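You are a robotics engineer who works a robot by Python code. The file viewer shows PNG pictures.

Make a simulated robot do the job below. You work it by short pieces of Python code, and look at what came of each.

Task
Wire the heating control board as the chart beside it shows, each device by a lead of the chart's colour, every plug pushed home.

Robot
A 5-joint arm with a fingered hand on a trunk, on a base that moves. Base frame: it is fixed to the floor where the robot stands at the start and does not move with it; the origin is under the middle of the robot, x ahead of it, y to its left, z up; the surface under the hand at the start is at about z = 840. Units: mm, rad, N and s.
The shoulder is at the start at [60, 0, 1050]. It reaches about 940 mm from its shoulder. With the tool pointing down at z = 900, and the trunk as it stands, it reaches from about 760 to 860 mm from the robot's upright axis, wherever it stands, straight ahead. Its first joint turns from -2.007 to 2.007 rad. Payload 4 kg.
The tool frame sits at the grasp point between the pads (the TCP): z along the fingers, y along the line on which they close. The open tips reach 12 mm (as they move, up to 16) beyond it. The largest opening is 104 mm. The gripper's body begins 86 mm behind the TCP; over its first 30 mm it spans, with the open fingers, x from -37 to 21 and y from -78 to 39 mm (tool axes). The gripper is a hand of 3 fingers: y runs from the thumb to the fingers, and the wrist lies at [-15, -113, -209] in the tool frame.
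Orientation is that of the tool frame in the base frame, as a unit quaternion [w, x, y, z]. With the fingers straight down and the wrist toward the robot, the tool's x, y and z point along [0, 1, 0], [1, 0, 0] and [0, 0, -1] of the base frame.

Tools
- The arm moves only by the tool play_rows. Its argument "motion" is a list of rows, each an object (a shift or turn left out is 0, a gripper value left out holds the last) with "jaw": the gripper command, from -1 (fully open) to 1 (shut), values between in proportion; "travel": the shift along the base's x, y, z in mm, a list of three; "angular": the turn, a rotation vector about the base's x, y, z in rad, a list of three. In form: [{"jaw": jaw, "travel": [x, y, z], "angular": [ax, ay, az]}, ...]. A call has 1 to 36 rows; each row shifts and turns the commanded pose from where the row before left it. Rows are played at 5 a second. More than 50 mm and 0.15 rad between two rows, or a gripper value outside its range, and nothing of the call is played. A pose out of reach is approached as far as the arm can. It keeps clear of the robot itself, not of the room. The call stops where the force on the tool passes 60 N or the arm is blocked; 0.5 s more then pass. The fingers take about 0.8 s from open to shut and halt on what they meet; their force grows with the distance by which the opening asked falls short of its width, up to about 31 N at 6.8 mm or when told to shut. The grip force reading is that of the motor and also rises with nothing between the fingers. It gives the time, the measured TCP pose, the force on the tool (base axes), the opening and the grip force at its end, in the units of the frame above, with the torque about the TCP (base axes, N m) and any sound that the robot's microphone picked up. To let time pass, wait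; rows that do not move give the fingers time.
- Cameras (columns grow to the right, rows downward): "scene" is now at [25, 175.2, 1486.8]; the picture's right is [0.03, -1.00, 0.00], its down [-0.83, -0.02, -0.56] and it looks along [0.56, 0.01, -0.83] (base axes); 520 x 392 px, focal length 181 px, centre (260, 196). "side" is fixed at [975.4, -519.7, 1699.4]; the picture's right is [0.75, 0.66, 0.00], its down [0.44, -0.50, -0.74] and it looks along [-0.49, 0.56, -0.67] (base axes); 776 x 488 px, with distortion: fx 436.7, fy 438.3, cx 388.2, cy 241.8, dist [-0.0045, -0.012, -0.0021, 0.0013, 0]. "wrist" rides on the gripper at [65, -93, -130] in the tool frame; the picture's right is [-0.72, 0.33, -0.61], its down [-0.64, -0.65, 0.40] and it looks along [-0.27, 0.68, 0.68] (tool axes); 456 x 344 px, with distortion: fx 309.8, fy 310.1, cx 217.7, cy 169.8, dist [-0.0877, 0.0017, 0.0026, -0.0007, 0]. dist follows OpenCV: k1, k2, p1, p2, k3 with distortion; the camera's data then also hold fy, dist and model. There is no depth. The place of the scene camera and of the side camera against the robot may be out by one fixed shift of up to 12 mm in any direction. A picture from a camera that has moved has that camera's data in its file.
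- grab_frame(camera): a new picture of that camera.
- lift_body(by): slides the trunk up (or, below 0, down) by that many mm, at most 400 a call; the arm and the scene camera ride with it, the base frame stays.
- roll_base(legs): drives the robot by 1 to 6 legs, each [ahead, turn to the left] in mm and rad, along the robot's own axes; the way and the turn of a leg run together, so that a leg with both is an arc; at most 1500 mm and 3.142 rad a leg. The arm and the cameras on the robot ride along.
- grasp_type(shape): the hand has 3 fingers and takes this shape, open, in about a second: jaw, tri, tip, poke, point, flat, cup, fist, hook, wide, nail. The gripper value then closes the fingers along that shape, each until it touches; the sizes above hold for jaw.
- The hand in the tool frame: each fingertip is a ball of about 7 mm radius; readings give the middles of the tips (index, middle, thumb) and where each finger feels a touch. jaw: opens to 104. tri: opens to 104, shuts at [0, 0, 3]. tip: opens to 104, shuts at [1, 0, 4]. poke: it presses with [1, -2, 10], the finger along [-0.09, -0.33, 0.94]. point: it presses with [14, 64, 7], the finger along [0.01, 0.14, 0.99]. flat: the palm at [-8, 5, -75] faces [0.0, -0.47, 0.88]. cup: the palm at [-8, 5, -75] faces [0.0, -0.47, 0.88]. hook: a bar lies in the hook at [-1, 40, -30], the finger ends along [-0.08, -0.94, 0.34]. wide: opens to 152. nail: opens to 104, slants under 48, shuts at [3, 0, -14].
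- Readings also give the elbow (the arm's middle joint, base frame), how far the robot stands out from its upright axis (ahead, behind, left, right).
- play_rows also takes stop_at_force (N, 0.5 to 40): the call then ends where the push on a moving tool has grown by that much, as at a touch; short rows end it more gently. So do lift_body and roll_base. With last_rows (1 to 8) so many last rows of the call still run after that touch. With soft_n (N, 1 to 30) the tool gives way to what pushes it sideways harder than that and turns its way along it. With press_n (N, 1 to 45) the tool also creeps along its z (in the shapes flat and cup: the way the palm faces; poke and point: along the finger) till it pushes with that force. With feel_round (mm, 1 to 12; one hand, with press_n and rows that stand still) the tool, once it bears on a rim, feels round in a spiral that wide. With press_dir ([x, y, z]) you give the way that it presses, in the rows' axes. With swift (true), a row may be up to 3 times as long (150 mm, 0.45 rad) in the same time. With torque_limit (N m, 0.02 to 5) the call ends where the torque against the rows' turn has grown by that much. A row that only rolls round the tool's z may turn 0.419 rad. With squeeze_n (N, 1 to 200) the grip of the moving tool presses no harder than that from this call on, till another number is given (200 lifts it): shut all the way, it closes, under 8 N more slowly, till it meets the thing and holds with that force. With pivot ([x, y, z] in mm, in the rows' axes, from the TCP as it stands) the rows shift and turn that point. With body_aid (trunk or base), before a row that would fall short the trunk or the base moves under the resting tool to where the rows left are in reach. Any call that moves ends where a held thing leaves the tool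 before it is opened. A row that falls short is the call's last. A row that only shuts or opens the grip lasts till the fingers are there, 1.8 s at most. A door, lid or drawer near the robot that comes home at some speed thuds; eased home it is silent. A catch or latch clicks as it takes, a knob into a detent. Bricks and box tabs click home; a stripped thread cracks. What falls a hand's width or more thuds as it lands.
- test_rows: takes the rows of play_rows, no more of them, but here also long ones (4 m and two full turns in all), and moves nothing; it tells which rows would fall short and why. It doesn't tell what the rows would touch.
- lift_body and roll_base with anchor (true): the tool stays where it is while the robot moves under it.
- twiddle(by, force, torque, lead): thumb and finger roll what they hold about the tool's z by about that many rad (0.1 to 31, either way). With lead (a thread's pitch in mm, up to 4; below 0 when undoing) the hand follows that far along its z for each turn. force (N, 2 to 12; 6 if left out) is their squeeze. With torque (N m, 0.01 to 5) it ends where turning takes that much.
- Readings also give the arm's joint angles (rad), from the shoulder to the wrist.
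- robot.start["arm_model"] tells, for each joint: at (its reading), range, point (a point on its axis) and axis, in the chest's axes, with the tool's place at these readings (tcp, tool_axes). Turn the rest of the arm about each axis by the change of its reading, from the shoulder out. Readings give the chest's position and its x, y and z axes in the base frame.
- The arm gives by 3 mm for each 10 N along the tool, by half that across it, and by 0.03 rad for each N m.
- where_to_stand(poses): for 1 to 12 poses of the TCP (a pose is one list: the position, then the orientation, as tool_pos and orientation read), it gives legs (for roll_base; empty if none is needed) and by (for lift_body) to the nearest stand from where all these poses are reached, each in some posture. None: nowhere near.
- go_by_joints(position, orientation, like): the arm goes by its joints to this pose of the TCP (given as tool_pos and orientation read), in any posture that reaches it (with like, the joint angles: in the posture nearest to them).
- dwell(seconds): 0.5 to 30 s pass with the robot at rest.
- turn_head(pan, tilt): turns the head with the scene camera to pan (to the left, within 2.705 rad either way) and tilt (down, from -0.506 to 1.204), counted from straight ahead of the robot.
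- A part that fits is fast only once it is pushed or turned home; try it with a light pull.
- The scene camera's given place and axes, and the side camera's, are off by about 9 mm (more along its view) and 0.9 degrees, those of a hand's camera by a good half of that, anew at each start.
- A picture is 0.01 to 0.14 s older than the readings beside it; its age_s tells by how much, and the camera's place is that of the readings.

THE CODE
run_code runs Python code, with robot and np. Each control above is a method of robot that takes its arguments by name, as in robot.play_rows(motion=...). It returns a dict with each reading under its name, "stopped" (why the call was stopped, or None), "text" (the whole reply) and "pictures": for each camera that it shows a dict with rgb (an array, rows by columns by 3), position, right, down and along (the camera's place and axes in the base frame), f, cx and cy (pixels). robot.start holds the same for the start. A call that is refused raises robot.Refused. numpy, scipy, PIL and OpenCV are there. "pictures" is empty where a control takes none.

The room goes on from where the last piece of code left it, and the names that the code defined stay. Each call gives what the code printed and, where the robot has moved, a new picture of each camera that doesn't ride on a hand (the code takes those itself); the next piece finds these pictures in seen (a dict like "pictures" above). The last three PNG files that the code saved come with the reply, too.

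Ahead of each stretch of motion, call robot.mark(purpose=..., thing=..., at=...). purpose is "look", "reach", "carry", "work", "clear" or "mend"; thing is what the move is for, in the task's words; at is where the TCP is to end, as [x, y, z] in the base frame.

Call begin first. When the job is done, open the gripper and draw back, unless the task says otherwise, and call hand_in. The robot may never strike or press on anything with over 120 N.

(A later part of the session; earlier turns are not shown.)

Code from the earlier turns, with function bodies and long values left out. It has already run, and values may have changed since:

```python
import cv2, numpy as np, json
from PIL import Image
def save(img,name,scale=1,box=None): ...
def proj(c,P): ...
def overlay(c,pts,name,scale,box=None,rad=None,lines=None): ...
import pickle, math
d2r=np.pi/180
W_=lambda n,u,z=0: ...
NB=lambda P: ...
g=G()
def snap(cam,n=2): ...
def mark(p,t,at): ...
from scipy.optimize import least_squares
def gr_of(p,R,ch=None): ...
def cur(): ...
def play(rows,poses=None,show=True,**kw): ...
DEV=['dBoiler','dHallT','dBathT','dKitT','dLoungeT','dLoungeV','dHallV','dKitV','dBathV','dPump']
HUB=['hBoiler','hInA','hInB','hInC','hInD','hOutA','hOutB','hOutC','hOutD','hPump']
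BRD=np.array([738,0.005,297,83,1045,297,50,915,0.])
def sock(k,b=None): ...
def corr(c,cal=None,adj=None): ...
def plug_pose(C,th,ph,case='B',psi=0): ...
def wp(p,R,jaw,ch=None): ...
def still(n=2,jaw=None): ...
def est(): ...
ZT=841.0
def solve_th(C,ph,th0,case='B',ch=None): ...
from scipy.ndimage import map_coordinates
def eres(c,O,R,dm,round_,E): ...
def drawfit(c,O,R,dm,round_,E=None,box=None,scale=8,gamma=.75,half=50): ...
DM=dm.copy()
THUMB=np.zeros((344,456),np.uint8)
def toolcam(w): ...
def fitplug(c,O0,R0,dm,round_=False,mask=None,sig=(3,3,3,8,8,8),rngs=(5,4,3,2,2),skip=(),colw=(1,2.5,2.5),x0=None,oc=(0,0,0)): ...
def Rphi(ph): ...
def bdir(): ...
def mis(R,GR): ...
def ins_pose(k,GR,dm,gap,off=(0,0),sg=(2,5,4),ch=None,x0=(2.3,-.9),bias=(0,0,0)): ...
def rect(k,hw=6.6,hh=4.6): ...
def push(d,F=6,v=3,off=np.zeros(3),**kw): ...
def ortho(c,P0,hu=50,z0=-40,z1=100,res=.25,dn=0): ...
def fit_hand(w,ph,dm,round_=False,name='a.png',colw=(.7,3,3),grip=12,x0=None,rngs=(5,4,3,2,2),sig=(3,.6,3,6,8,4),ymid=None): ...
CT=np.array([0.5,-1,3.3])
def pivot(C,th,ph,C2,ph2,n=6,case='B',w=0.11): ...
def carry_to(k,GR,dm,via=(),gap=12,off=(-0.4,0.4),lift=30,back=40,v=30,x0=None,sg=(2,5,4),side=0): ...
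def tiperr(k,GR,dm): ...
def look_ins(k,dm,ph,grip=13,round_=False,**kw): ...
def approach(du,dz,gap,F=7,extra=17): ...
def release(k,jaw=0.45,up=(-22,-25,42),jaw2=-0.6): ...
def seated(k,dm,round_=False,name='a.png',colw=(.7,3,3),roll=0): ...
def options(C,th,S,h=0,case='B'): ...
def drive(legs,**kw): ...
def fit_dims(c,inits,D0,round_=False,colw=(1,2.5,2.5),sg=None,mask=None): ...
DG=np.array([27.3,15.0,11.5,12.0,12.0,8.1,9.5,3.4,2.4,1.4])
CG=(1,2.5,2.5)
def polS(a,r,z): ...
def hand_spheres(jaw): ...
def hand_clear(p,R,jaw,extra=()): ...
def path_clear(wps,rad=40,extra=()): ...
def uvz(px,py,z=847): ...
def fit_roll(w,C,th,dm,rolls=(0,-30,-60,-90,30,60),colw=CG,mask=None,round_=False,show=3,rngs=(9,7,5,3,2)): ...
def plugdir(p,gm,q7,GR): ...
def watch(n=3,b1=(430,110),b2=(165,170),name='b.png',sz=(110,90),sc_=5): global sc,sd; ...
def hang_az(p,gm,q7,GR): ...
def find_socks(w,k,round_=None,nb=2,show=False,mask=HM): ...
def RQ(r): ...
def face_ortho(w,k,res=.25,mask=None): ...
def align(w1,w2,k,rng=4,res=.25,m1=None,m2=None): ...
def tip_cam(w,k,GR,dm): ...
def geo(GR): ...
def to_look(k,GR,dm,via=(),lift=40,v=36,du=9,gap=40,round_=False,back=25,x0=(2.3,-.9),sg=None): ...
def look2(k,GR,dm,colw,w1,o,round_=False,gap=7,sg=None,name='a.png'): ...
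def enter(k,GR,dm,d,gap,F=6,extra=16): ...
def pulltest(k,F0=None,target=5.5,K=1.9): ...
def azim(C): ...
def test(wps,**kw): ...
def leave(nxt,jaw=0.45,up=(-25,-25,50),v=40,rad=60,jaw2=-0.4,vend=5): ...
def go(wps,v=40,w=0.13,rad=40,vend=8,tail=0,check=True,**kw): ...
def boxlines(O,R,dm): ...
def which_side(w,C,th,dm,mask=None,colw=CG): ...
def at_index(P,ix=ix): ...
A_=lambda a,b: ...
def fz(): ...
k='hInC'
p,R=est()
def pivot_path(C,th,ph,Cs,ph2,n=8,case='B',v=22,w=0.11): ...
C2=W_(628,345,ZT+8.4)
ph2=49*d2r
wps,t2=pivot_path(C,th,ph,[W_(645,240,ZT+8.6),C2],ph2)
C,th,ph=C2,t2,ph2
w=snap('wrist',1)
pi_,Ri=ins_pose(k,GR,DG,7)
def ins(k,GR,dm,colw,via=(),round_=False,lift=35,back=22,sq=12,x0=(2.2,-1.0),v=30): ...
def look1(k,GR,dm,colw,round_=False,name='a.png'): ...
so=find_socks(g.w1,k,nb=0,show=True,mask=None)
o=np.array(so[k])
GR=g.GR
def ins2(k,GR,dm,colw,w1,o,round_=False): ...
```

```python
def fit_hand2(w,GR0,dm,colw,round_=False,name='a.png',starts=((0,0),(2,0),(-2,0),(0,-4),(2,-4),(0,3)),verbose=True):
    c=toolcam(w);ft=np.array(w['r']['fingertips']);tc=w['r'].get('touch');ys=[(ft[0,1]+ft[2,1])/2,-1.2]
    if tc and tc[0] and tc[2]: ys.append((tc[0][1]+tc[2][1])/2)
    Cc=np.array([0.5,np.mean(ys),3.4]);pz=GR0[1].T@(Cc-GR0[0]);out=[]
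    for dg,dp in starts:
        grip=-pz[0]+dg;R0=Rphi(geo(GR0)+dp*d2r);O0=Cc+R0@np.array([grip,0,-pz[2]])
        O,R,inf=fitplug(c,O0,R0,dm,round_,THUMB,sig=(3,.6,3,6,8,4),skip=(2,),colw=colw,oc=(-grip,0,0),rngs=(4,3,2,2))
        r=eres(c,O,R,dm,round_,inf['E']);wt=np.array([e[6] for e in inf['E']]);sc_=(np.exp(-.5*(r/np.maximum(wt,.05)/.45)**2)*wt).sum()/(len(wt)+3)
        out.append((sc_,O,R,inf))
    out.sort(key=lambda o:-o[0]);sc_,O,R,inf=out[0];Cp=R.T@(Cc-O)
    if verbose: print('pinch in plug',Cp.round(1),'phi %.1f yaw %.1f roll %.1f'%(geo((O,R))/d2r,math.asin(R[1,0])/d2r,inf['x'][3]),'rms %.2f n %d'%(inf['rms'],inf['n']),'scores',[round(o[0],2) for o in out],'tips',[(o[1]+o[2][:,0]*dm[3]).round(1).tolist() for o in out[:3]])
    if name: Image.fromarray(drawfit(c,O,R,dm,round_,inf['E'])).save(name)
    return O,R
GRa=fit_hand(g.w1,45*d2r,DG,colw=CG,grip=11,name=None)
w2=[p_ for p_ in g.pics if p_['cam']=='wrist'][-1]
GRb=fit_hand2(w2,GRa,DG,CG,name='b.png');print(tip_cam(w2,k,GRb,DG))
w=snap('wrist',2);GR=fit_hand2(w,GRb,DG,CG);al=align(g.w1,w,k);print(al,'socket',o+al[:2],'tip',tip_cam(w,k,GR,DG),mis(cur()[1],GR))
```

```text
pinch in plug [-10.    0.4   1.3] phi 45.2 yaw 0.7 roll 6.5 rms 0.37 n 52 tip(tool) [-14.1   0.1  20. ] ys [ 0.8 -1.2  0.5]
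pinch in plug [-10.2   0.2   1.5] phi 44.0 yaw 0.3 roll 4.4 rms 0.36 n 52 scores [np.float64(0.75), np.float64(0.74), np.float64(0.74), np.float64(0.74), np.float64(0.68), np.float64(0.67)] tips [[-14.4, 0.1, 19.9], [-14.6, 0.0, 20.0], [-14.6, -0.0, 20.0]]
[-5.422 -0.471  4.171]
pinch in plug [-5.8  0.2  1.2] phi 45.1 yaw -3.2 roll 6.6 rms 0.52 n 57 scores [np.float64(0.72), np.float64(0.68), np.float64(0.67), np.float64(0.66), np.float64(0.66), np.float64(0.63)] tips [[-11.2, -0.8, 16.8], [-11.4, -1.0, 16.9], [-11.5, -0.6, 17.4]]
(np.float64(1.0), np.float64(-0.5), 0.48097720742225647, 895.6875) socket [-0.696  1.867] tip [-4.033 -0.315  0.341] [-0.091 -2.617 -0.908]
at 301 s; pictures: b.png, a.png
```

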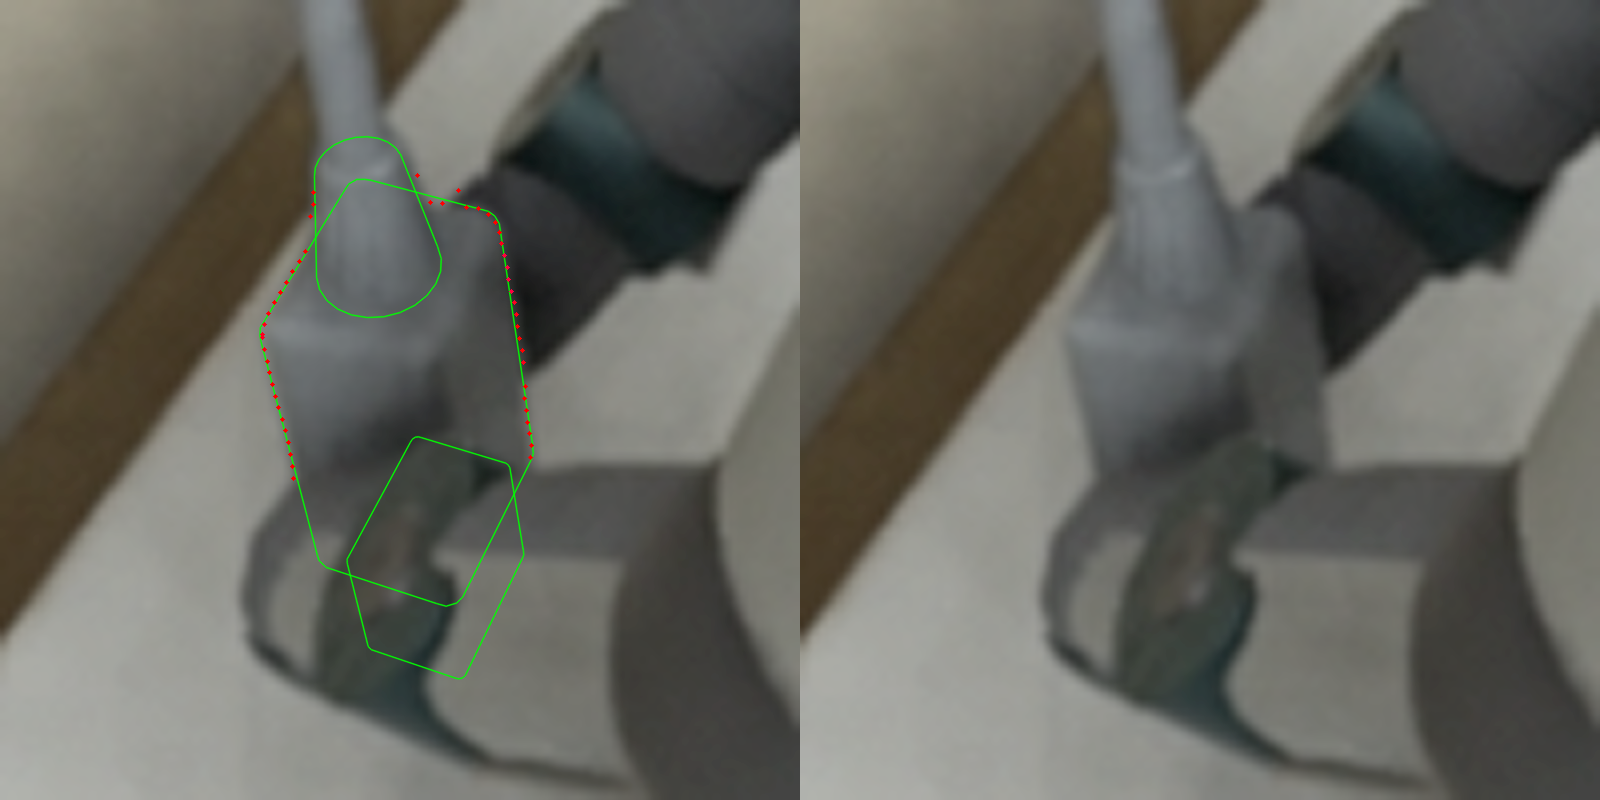

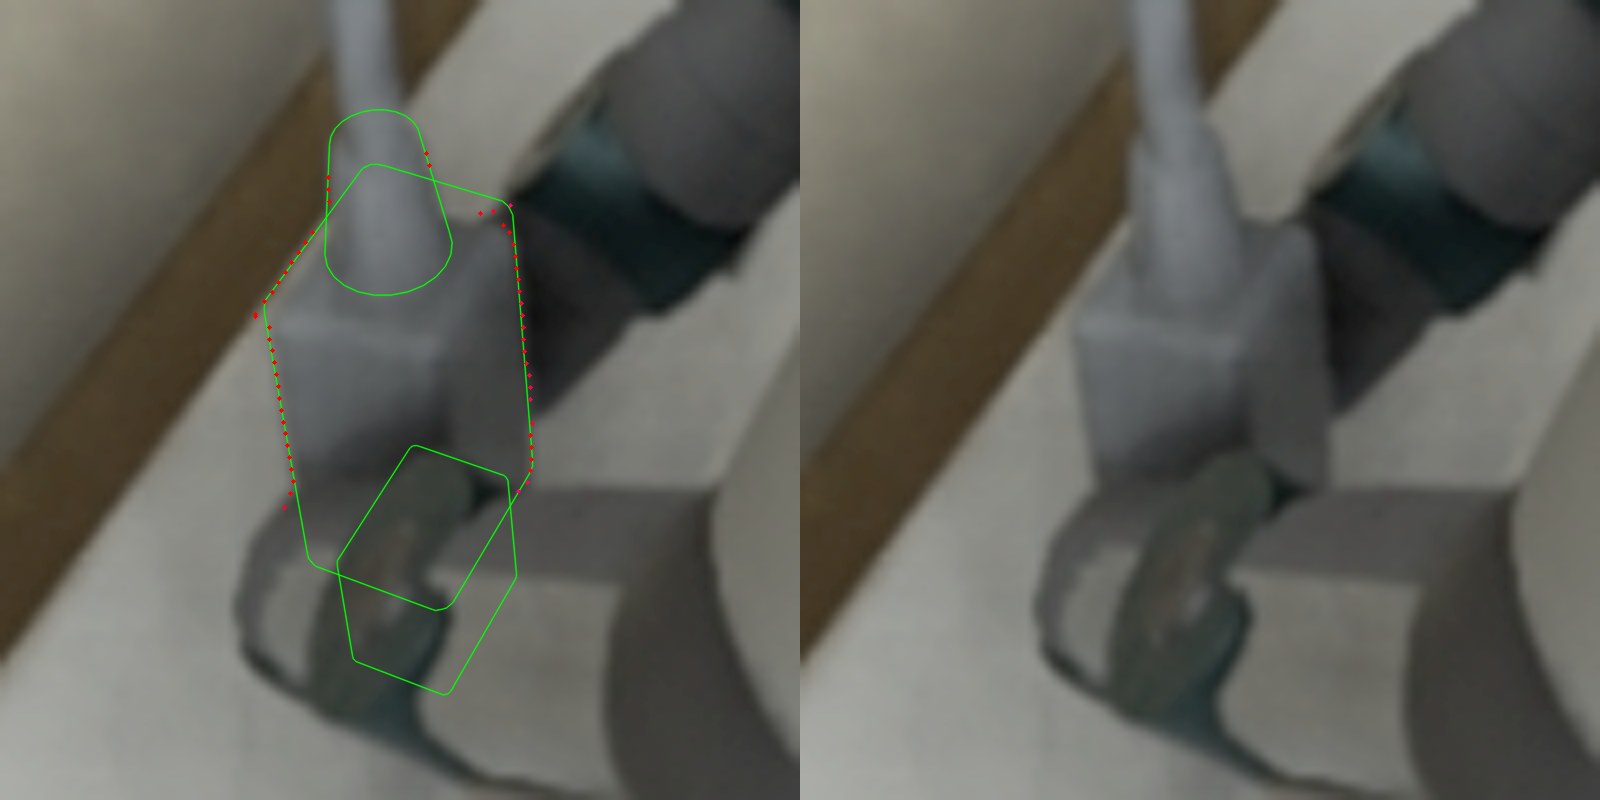

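```python
lab=cv2.cvtColor((w['rgb']/255.).astype(np.float32),cv2.COLOR_RGB2Lab)
uv0=proj(toolcam(w),GR[0]-GR[1][:,0]*12)[0].astype(int)-50
for nm,(x,y) in dict(side=(350,400),top=(490,400),rear=(330,280),boot=(380,230),hub=(230,380),hub2=(480,130),wood=(150,350),finger=(570,300),thumb=(600,520),gap=(290,275)).items():
    print(nm,lab[uv0[1]+y//8,uv0[0]+x//8].round(1))
for i in (-6,-8,-12,-30):
    pic=[p_ for p_ in g.pics if p_['cam']=='wrist'][i];lb=cv2.cvtColor((pic['rgb']/255.).astype(np.float32),cv2.COLOR_RGB2Lab);print(lb[222:228,200:206].mean((0,1)).round(1),lb[222:228,160:166].mean((0,1)).round(1))
```

```text
side [26.6 -1.6 -0.6]
top [16.7 -1.3  1. ]
rear [31.2 -0.6 -0.9]
boot [39.5 -0.9 -2.2]
hub [48.4 -1.5  4.4]
hub2 [46.7 -2.3  5.4]
wood [15.8  2.  12.2]
finger [ 5.4 -0.6  0.5]
thumb [21.7  0.   1.4]
gap [38.2 -0.3  5. ]
[24.5 -1.1  0.1] [23.5 -0.8  5.2]
[28.5 -1.3 -0.2] [25.6 -1.   5.7]
[23.7 -1.1  0.5] [39.2 -1.1  8.3]
[60.5 -1.1  4. ] [38.9 -1.2 -1.3]
at 301 s; pictures: none, as the robot has not moved
```

```python
sig_=lambda x:1/(1+np.exp(-np.clip(x,-30,30)))
IN_GREY=lambda L:0.12+0.88*sig_((2.3-L[:,2])/0.6)*sig_((L[:,0]-9)/2)
g.inside=IN_GREY
def edges(c,cont,mask,rng,colw=(1,2.5,2.5)):
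    if 'lab' not in c: c['lab']=cv2.cvtColor((c['rgb']/255.).astype(np.float32),cv2.COLOR_RGB2Lab)
    lab=c['lab'];ts=np.arange(-rng-2.5,rng+1.01,.25);res=[]
    cont=[e for e in cont if 2<e[4][0]<lab.shape[1]-3 and 2<e[4][1]<lab.shape[0]-3 and not(mask is not None and mask[int(round(e[4][1])),int(round(e[4][0]))])]
    if not cont: return res
    UV=np.array([e[4] for e in cont]);NR=np.array([e[5] for e in cont]);TG=np.c_[-NR[:,1],NR[:,0]]
    Q=UV[:,None,None]+np.array([-.8,0,.8])[None,:,None,None]*TG[:,None,None]+ts[None,None,:,None]*NR[:,None,None]
    PR=np.stack([map_coordinates(lab[...,k_],[Q[...,1],Q[...,0]],order=1,mode='nearest') for k_ in range(3)],-1).mean(1)
    for (i,a,b,t,uv,nr),pr in zip(cont,PR):
        gr=np.linalg.norm((pr[14:]-pr[6:-8])*np.array(colw),axis=1);tt=ts[10:-4]
        wi=g.inside((pr[:-14]+pr[4:-10])/2) if (g.inside is not None and i<2) else np.ones(len(tt))
        sc_=np.minimum(gr,16+0.25*gr)*wi*np.exp(-.5*(tt/(rng*.9))**2);k_=sc_.argmax()
        while 0<k_<len(tt)-1 and max(gr[k_-1],gr[k_+1])>gr[k_] and abs(k_-sc_.argmax())<3: k_+=1 if gr[k_+1]>gr[k_-1] else -1
        if k_==0 or k_==len(tt)-1: continue
        lo,hi=max(0,k_-4),min(len(tt),k_+5);wg=np.clip(gr[lo:hi]-.7*gr[k_],0,None);tk=(wg*tt[lo:hi]).sum()/(wg.sum()+1e-9)
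        res.append((i,a,b,t,uv+nr*tk,nr,min(1,gr[k_]/12)*min(1,wi[k_]*1.3)))
    return res
import time
t0=time.time();GRb=fit_hand2(w2,GRa,DG,CG,name='b.png');print(time.time()-t0,tip_cam(w2,k,GRb,DG))
GR=fit_hand2(w,GRb,DG,CG);print('tip',tip_cam(w,k,GR,DG),mis(cur()[1],GR))
```

```text
pinch in plug [-10.5   0.1   1.6] phi 43.6 yaw -0.4 roll 4.4 rms 0.39 n 52 scores [np.float64(0.75), np.float64(0.74), np.float64(0.74), np.float64(0.74), np.float64(0.74), np.float64(0.73)] tips [[-14.7, -0.1, 20.0], [-14.6, -0.0, 20.0], [-14.5, 0.0, 19.9]]
1.9060256481170654 [-5.137 -0.653  4.277]
pinch in plug [-8.6  0.3  1.2] phi 45.1 yaw -3.3 roll 6.1 rms 0.34 n 51 scores [np.float64(0.68), np.float64(0.62), np.float64(0.61), np.float64(0.61), np.float64(0.61), np.float64(0.6)] tips [[-13.1, -1.0, 18.8], [-12.6, -0.4, 18.6], [-12.4, -0.1, 18.5]]
tip [-1.266 -0.43   0.219] [-0.483 -2.657 -0.933]
at 301 s; pictures: b.png, a.png
```

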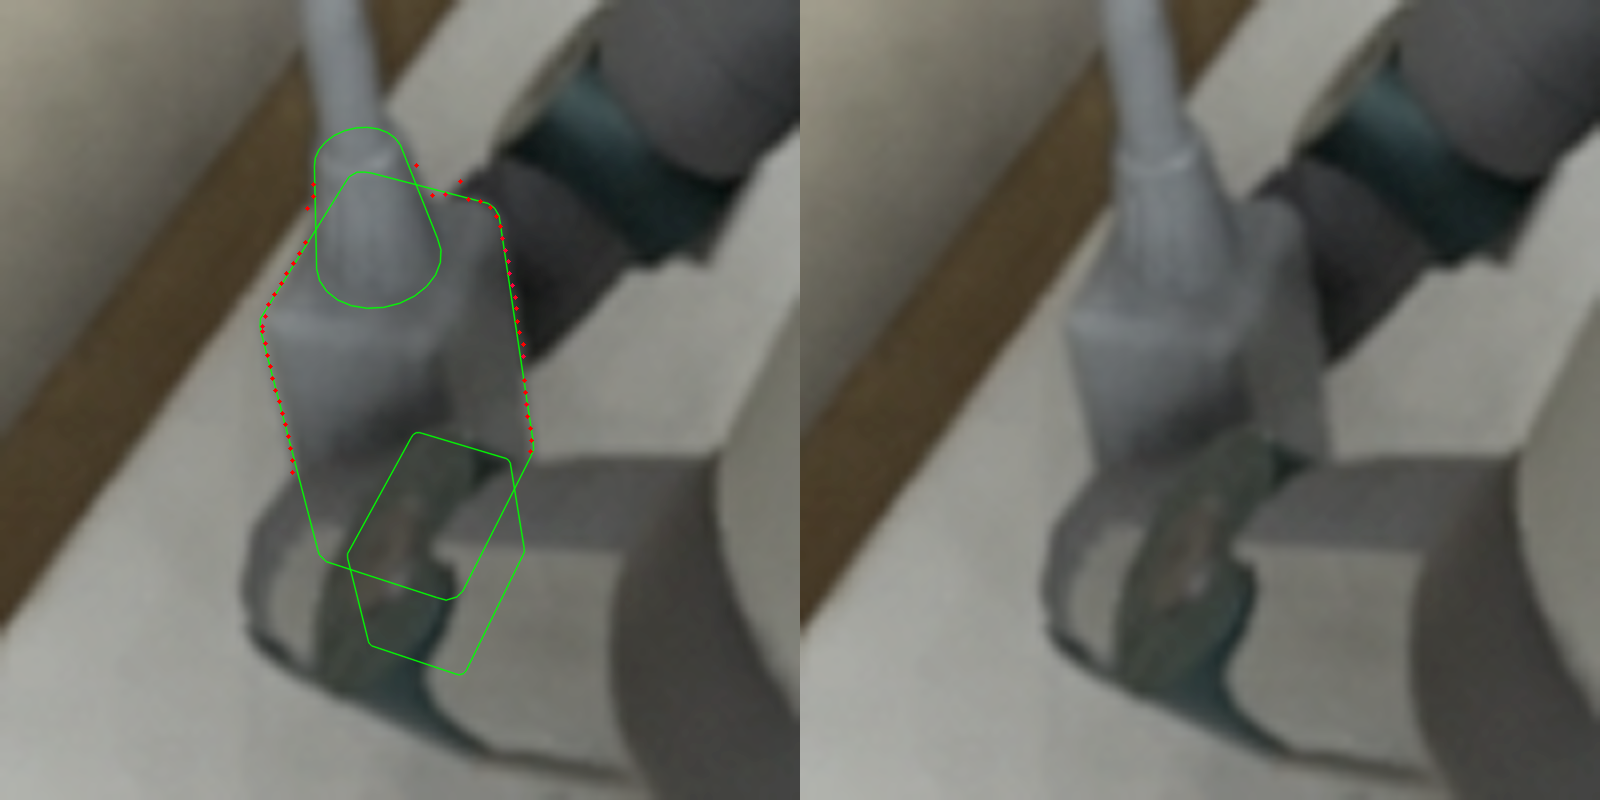

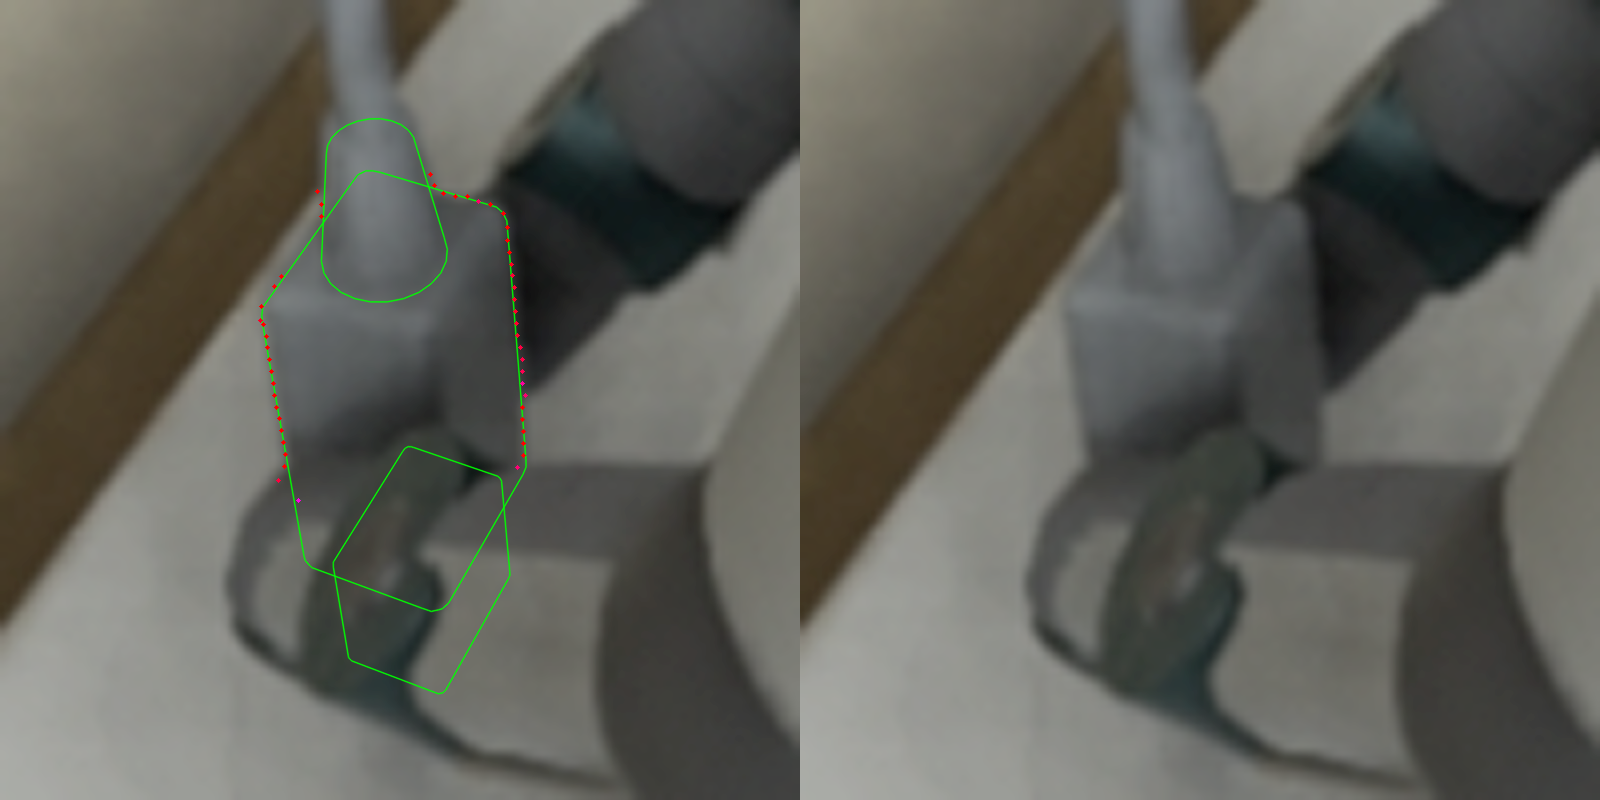

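```python
p,R=cur();gm,q7,_=gr_of(p,R);g.cmd=None;oo=W_(0,-0.5,2.2)
mark('work','grey lead',p+bdir()*8+oo)
go([(p-bdir()*4,gm,q7,1),(p-bdir()*4+oo,gm,q7,1)],v=3,vend=2,rad=1)
w=snap('wrist',1);GR=fit_hand2(w,GR,DG,CG,starts=((0,0),(1.5,0),(1.5,-3)));al=align(g.w1,w,k);t=tip_cam(w,k,GR,DG);s=o+(al[:2] if al[2]>.6 else np.array([.7,.3]));d=s-t[1:]
print(al,'socket',s,'tip',t,'need',d,mis(cur()[1],GR))
if np.abs(d).max()<2.5: enter(k,GR,DG,d*0.8,-t[0],F=5)
```

```text
t 301.4 stop: None | tcp nuz [711.3 370.3 922.4] F nuz [-0.7  0.1 -0.1] w 8.6 gf 14.2 | base [ 230.2  -41.8 1288.1] -6.7 q [-0.939  1.025  1.852 -0.592 -1.075]
   >> touch: [[2.1, 8.9, 3.5], -, [1.5, -5.8, 2.7]] | joints allow a turn about the tool's z of: [0.0, 0.0]
   err nuz [1.6 0.  1.3] rot [ 0.32  0.09 -0.32]
pinch in plug [-10.3   0.2   1.7] phi 43.3 yaw 0.7 roll 1.7 rms 0.27 n 52 scores [np.float64(0.76), np.float64(0.76), np.float64(0.74)] tips [[-14.6, 0.7, 19.9], [-14.7, 0.6, 19.9], [-14.7, 0.6, 19.9]]
(np.float64(2.0), np.float64(-0.5), 0.9168984889984131, 1007.0625) socket [0.304 1.867] tip [-2.27   1.304  3.187] need [-0.999 -1.32 ] [-4.549 -1.354  3.26 ]
t 303.3 stop: stopped in row 4: the force on the tool changed by as much as was asked; the commanded pose now lies on the row's line, as far along as the tool got | tcp nuz [713.1 370.2 921. ] F nuz [-2.4  0.8 -0.6] w 9.2 gf 14.2 | base [ 229.9  -41.6 1288.1] -6.7 q [-0.934  1.03   1.843 -0.585 -1.079]
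   >> touch: [[0.5, 9.2, 4.0], -, [1.0, -6.5, 2.3]] | joints allow a turn about the tool's z of: [0.0, 0.0] | stopped in row 4: the force on the tool changed by as much as was asked; the commanded pose now lies on the row's line, as far along as the tool got
   err nuz [-15.7   0.8   0.3] rot [-0.08 -0.03  1.08]
  tip-socket [-2.2 -1.2  1.5] tips [1.2, 13.0, 5.2] [1.8, -11.0, 1.9]
at 303 s; pictures: scene, side, a.png
```

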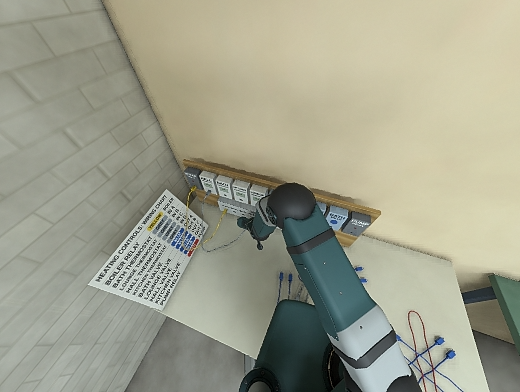

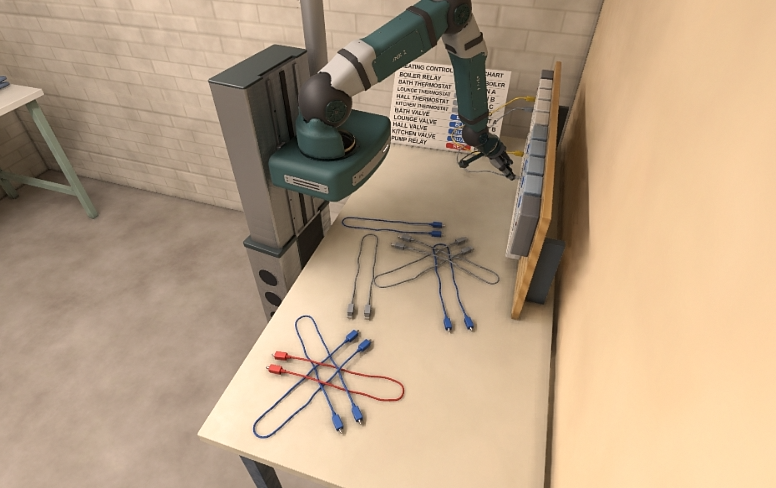

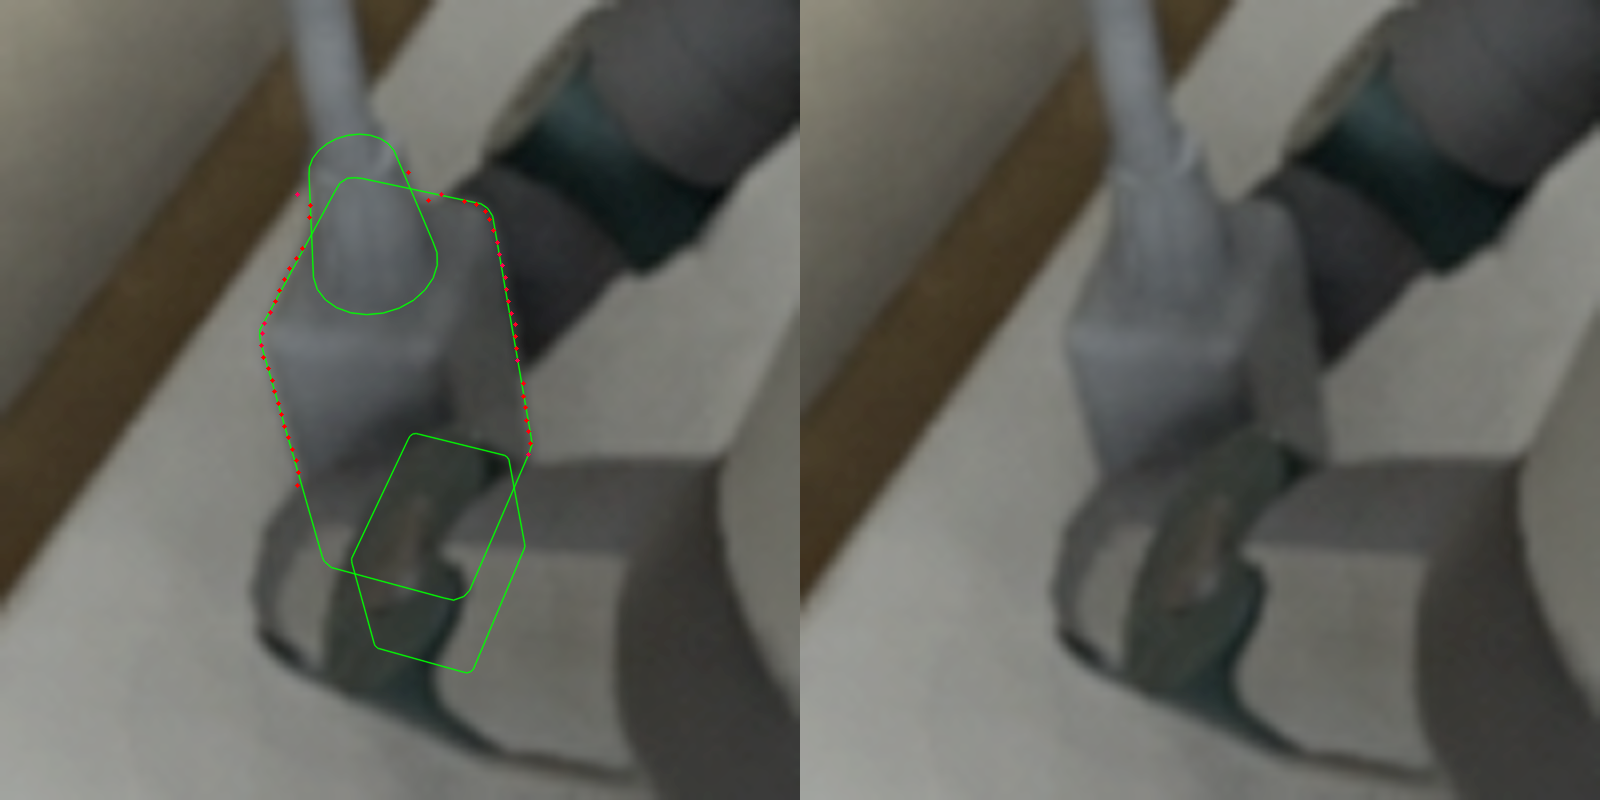

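```python
w=snap('wrist',2);GR2=fit_hand2(w,GR,DG,CG,starts=((0,0),(-1.5,0),(-1.5,3)));al=align(g.w1,w,k);t=tip_cam(w,k,GR2,DG)
print(al,'socket',o+al[:2],'tip',t,mis(cur()[1],GR2))
def viewdir(w,k):
    d=sock(k)-corr(w)['position'];return np.array([d@W_(math.sin(BRD[1]),math.cos(BRD[1])),d[2]])/(d@bdir())
print(viewdir(w,k))
im=overlay(corr(w),None,None,4,(130,170,330,344),lines=[rect(k)]+boxlines(cur()[0]+cur()[1]@GR2[0],cur()[1]@GR2[1],DG)[4:]);Image.fromarray(im).save('b.png')
for i,kk,dm_ in ((48,'hBoiler',DM),(47,'hBoiler',DM)):
    g.inside=None;pic=g.pics[i];GRx=fit_hand(pic,47*d2r,dm_,grip=12,name=None);print(tip_cam(pic,kk,GRx,dm_),align(g.pics[51],pic,kk),find_socks(g.pics[51],'hInA',nb=0,mask=None),viewdir(pic,kk))
g.inside=IN_GREY
```

```text
pinch in plug [-9.2  0.   1.4] phi 43.3 yaw -1.1 roll 2.9 rms 0.34 n 52 scores [np.float64(0.74), np.float64(0.72), np.float64(0.71)] tips [[-13.9, 0.0, 19.0], [-13.6, 0.0, 18.8], [-13.6, -0.0, 18.8]]
(np.float64(-0.75), np.float64(-1.0), 0.4823789894580841, 795.0) socket [-2.446  1.367] tip [-1.704 -1.753  1.438] [-3.55  -1.239  1.365]
[ 0.605 -0.45 ]
pinch in plug [-11.9   0.2   1.7] phi 48.5 yaw 0.6 roll 2.4 rms 0.29 n 46 tip(tool) [-13.4  -0.4  21.6] ys [-1.  -1.2  0.7]
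[7.293 1.278 0.423] (np.float64(-0.25), np.float64(-0.5), 0.8587480187416077, 2473.6875) {'hInA': (np.float64(-0.04296005239030798), np.float64(1.9780615586116568))} [ 0.589 -0.298]
pinch in plug [-11.9   0.1   1.6] phi 48.7 yaw 0.9 roll 0.8 rms 0.28 n 44 tip(tool) [-13.4  -0.7  21.6] ys [-1.  -1.2 -0.4]
[-12.495  -1.066   1.686] (np.float64(0.0), np.float64(1.0), 0.9138789176940918, 2273.875) {'hInA': (np.float64(-0.04296005239030798), np.float64(1.9780615586116568))} [ 0.559 -0.273]
at 303 s; pictures: a.png, b.png
```

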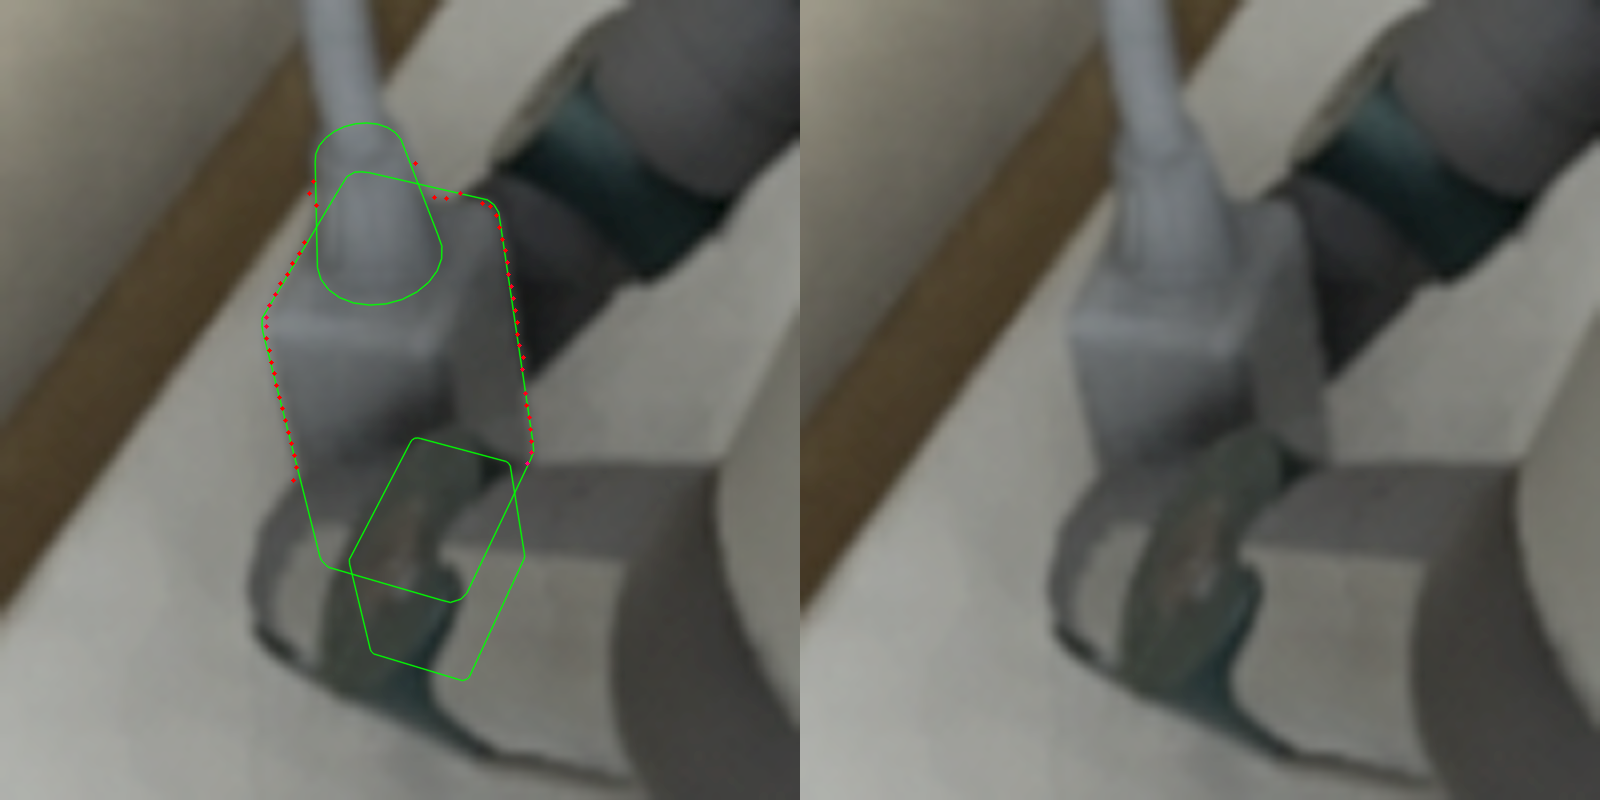

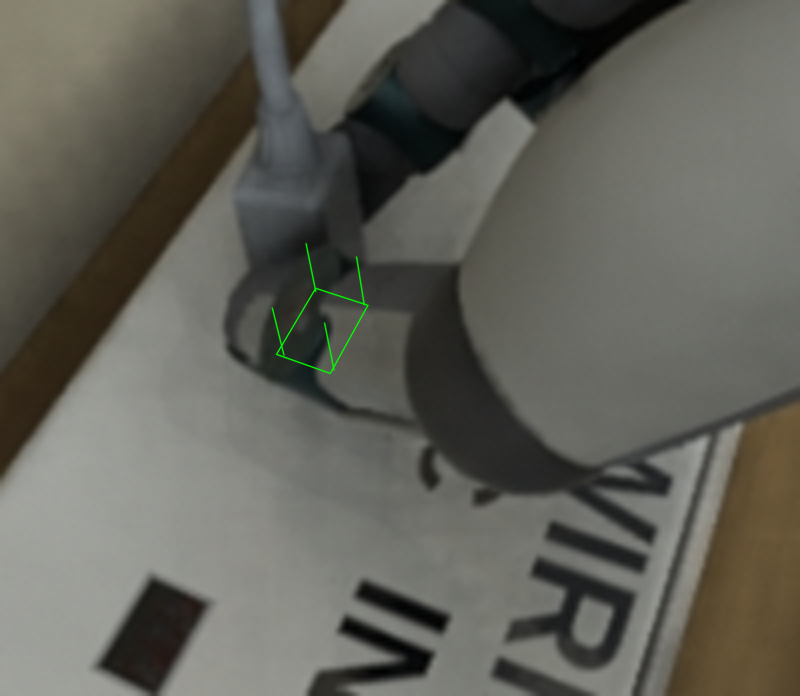

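```python
def sock_fit(w,j,round_=None,mask=None):
    c=corr(w);L=DEV if j in DEV else HUB;rd=L.index(j)>=5;res=.2;hu,hz=15,12
    im=ortho(c,sock(j),hu,-hz,hz,res).astype(np.float32).mean(2)
    c2=dict(c);m_=np.ones((344,456),np.uint8)*255 if mask is None else (255-255*mask).astype(np.uint8);m_[:2]=0;m_[-2:]=0;m_[:,:2]=0;m_[:,-2:]=0;c2['rgb']=m_
    m=ortho(c2,sock(j),hu,-hz,hz,res)>250
    if m.mean()<.45: return None
    uu,zz=np.meshgrid(np.arange(hu,-hu-.01,-res),np.arange(hz,-hz-.01,-res));uu,zz,v=uu[m][::3],zz[m][::3],im[m][::3]
    bg=np.percentile(v,70);lo=np.percentile(v,3);dk=v<(bg+lo)/2
    if dk.sum()<20: return None
    def mod(x):
        d=np.hypot(uu-x[0],zz-x[1])-3.15 if rd else np.maximum(np.abs(uu-x[0])-6.6,np.abs(zz-x[1])-4.65)
        s=sig_(d/0.3);return x[2]+(x[3]+x[4]*uu+x[5]*zz-x[2])*s
    s=least_squares(lambda x:(mod(x)-v)/(bg-lo),[np.clip(np.median(uu[dk]),-4,4),np.clip(np.median(zz[dk]),-4,4),lo,bg,0,0],loss='soft_l1',f_scale=.1)
    return s.x[0],s.x[1],float(np.sqrt(np.mean(s.fun**2))),float(m.mean())
ws=[p_ for p_ in g.pics if p_['cam']=='wrist'][-5:]
print(sock_fit(ws[0],'hInC'))
for pic in ws[1:]:
    GRx=fit_hand2(pic,GR,DG,CG,starts=((0,0),(-1.5,2)),name=None,verbose=False);sf=sock_fit(pic,'hInD');t=tip_cam(pic,k,GRx,DG)
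    print(np.round(sf,2),'tip',t.round(1),'need',(np.array(sf[:2])-t[1:]).round(1),'if touching',(np.array(sf[:2])+t[0]*viewdir(pic,'hInD')-t[1:]).round(1),viewdir(pic,'hInD').round(2))
```

```text
(np.float64(-1.7013798130367512), np.float64(2.3636459016562315), 0.02499998015920105, 1.0)
[0.25 2.98 0.02 0.71] tip [-5.3 -0.6  4.2] need [ 0.8 -1.2] if touching [-0.7  1.2] [ 0.28 -0.45]
[0.91 1.92 0.02 0.69] tip [-2.1  0.2 -0.1] need [0.7 2. ] if touching [0.1 3. ] [ 0.27 -0.45]
[1.01 1.82 0.02 0.69] tip [-2.2  1.3  3.2] need [-0.3 -1.3] if touching [-0.9 -0.3] [ 0.27 -0.45]
[-0.48  1.09  0.02  0.77] tip [-1.7 -1.8  1.4] need [ 1.3 -0.3] if touching [0.8 0.4] [ 0.29 -0.45]
at 303 s; pictures: none, as the robot has not moved
```

```python
p,R=cur();gm,q7,_=gr_of(p,R);g.cmd=None
t=tiperr(k,GR2,DG)
pi_,Ri=ins_pose(k,GR2,DG,0,(0,0),x0=(gm,q7),sg=(1.5,5,4));tipt=GR2[0]+GR2[1][:,0]*DG[3]
tip_now=p+R@tipt;pn=tip_now-bdir()*2.5+W_(0,1.0,0.1)-Ri@tipt;print(mis(Ri,GR2),NB(pn-p))
go([wp(pn,Ri,1)],v=3,w=0.04,vend=2)
r=play(still(3,1),press_n=9,feel_round=3,press_dir=[float(x) for x in bdir()],squeeze_n=18)
print(r['text'][:600]);g.cmd=None
w=snap('wrist',1);GR2=fit_hand2(w,GR2,DG,CG,starts=((0,0),(-1.5,0),(-1.5,3)));print(tip_cam(w,k,GR2,DG),mis(cur()[1],GR2))
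```

```text
[ 0.003 -0.031  0.033] [-2.602  1.283 -0.411]
t 304.7 stop: None | tcp nuz [710.8 372.1 922.2] F nuz [-0.2  0.6 -0.2] w 9.3 gf 13.5 | base [ 230.3  -41.7 1288.1] -6.7 q [-0.937  1.045  1.864 -0.682 -1.038]
   >> touch: [[0.6, 8.5, 4.1], -, [0.8, -5.7, 2.9]] | joints allow a turn about the tool's z of: [0.0, 0.0]
   err nuz [0.3 0.6 1.6] rot [ 0.27 -0.03 -0.16]
t 310.4 stop: stopped in row 3: it sank and bears again, or is held from two sides; the commanded pose is now the measured one | tcp nuz [721.8 373.7 921.6] F nuz [-2.1  0.3 -0.6] w 8.4 gf 17.8 | base [ 230.   -41.7 1288.1] -6.7 q [-0.929  1.054  1.836 -0.665 -1.042]
   >> mean force: [-4.46, -0.29, -0.14] | touch: [[3.3, 9.0, 3.9], -, [3.9, -6.4, 2.7]] | out of reach, approached as far as the arm can: row 3 (row 3: the arm can't take that pose from this posture; short by 0.0 mm and 0.0 rad) | joints allow a turn about the tool's z of: [0.0, 0.0] | the tool went since the first touch: [4.8, 4.4, 0.5] | stopped in row 3: it sank and bears again, or is held from two sides; the commanded pose is now the measured one
time_s: 310.4
tool_pos: [505.1, 636.8, 921.6]
orientation: [0.365, -0.206, 0.906, 0.057]
contact_force: [-2.0, -0.6, -0.6]
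mean force: [-4.46, -0.29, -0.14]
torque: [0.02, 0.0, 0.02]
grip_width: 8.4
gripper_force: 17.8
shape: tip
fingertips: [[2.0, 12.8, 5.4], [-8.5, -2.1, -57.8], [3.4, -10.7, 3.4]]
touch: [[3.3, 9.0, 3.9], -, [3.9, -6.4, 2.7]]
joint angles: [-0.929, 1.054, 0.0, 1.836, 0.0, -0.665, -1.042]
elbow: [386.8, 370.4, 1423.1]
out of reach, approached as far as the arm can: row 3 (row 3: the arm can't take that pose from this posture; short by 0.0 mm and 0.0 rad)
joints allow a turn a
pinch in plug [-5.9  0.3  2.7] phi 47.3 yaw -1.3 roll 5.8 rms 0.43 n 57 scores [np.float64(0.6), np.float64(0.6), np.float64(0.59)] tips [[-9.6, -0.1, 18.4], [-9.8, -0.1, 18.6], [-9.6, -0.0, 18.4]]
[3.019 1.948 1.514] [ 3.055 -3.927 -0.694]
at 310 s; pictures: scene, side, a.png
```

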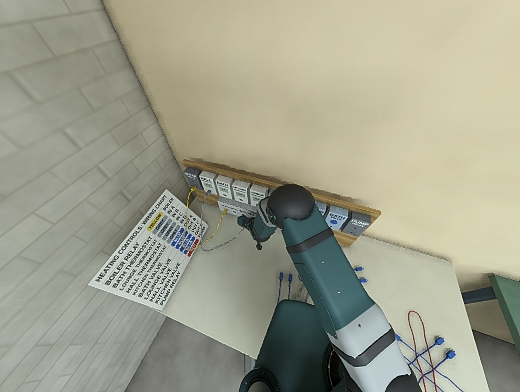

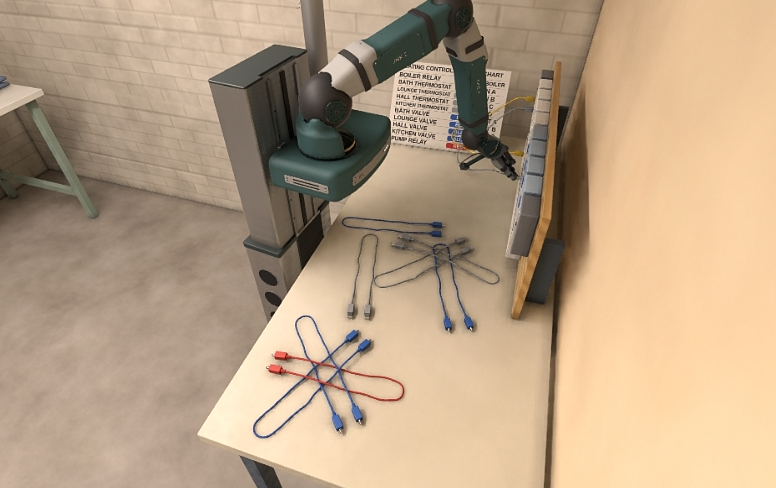

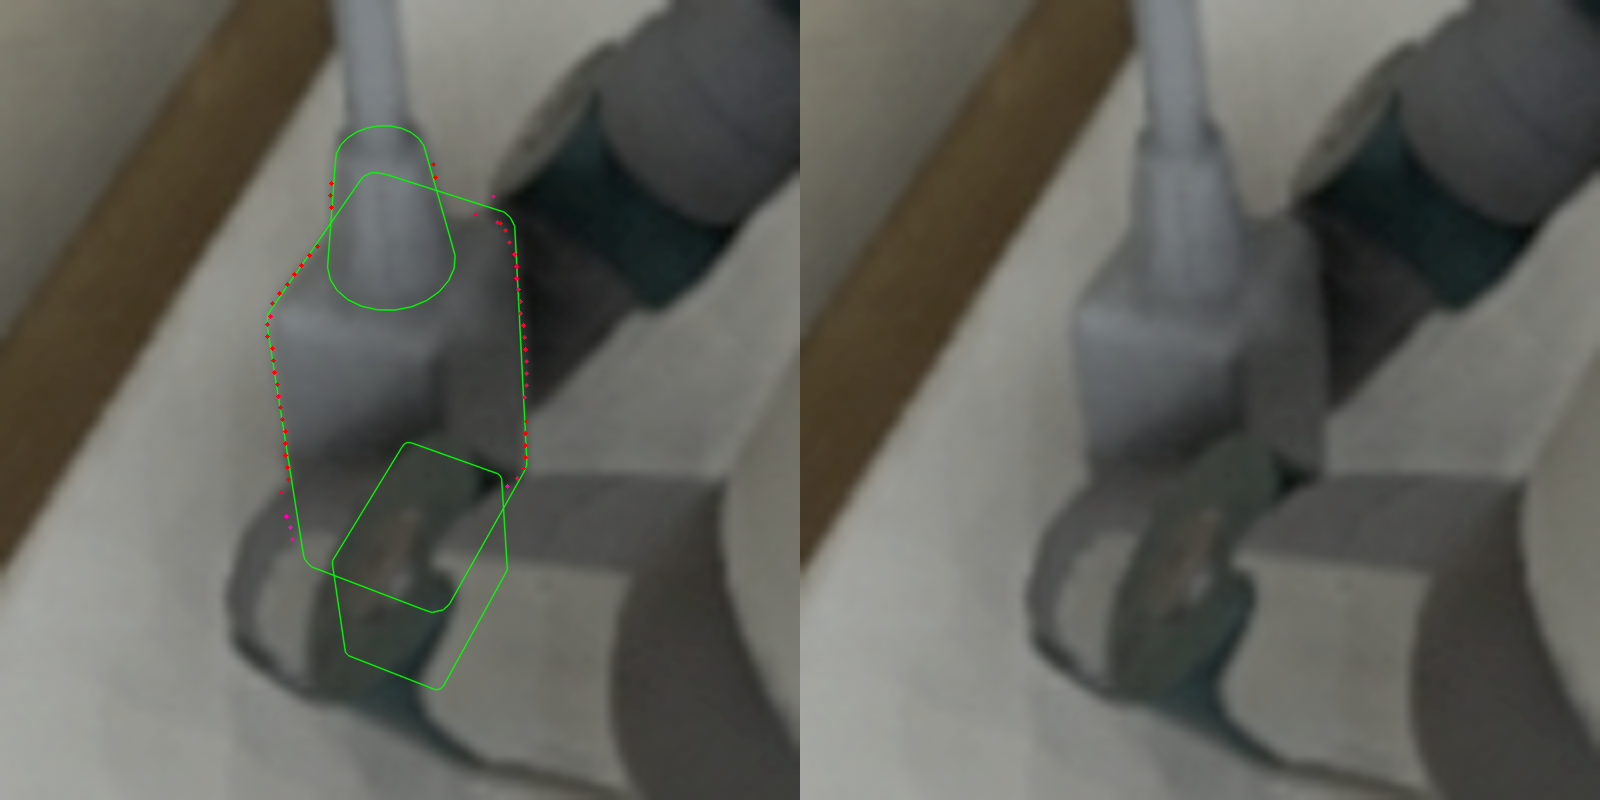

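```python
play([{'jaw':1}],squeeze_n=200,show=False)
r=push(9,9,v=3,off=W_(0,-1.0,-2.0))
w=snap('wrist',2);GR2=fit_hand2(w,GR2,DG,CG,starts=((0,0),(1.5,0),(1.5,-3)));print(r.get('heard'),tip_cam(w,k,GR2,DG),mis(cur()[1],GR2),sock_fit(w,'hInD'),g.r['fingertips'])
```

```text
t 312.2 stop: stopped in row 4: the force on the tool changed by as much as was asked; the commanded pose now lies on the row's line, as far along as the tool got | tcp nuz [720.9 373.1 921.2] F nuz [-4.6  0.7 -0.4] w 7.5 gf 31.0 | base [ 228.1  -41.1 1288. ] -6.7 q [-0.927  1.052  1.834 -0.654 -1.04 ]
   >> touch: [[0.8, 9.8, 4.1], -, [1.4, -5.0, 2.5]] | joints allow a turn about the tool's z of: [0.0, 0.0] | stopped in row 4: the force on the tool changed by as much as was asked; the commanded pose now lies on the row's line, as far along as the tool got
   err nuz [-9.6  0.6  2.1] rot [0.   0.38 0.42]
pinch in plug [-6.7  0.2  1.5] phi 47.7 yaw -1.9 roll 7.0 rms 0.44 n 55 scores [np.float64(0.61), np.float64(0.61), np.float64(0.59)] tips [[-10.9, 0.1, 18.3], [-10.6, 0.5, 18.1], [-10.9, 0.2, 18.3]]
None [ 4.829  1.429 -0.042] [ 4.115 -4.643 -1.747] (np.float64(-0.9829752613502603), np.float64(1.5449290338903516), 0.022459778705445764, 0.7039570904712386) [[1.2, 12.2, 4.5], [-8.5, -2.1, -57.8], [3.3, -10.2, 1.9]]
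at 312 s; pictures: scene, side, a.png
```

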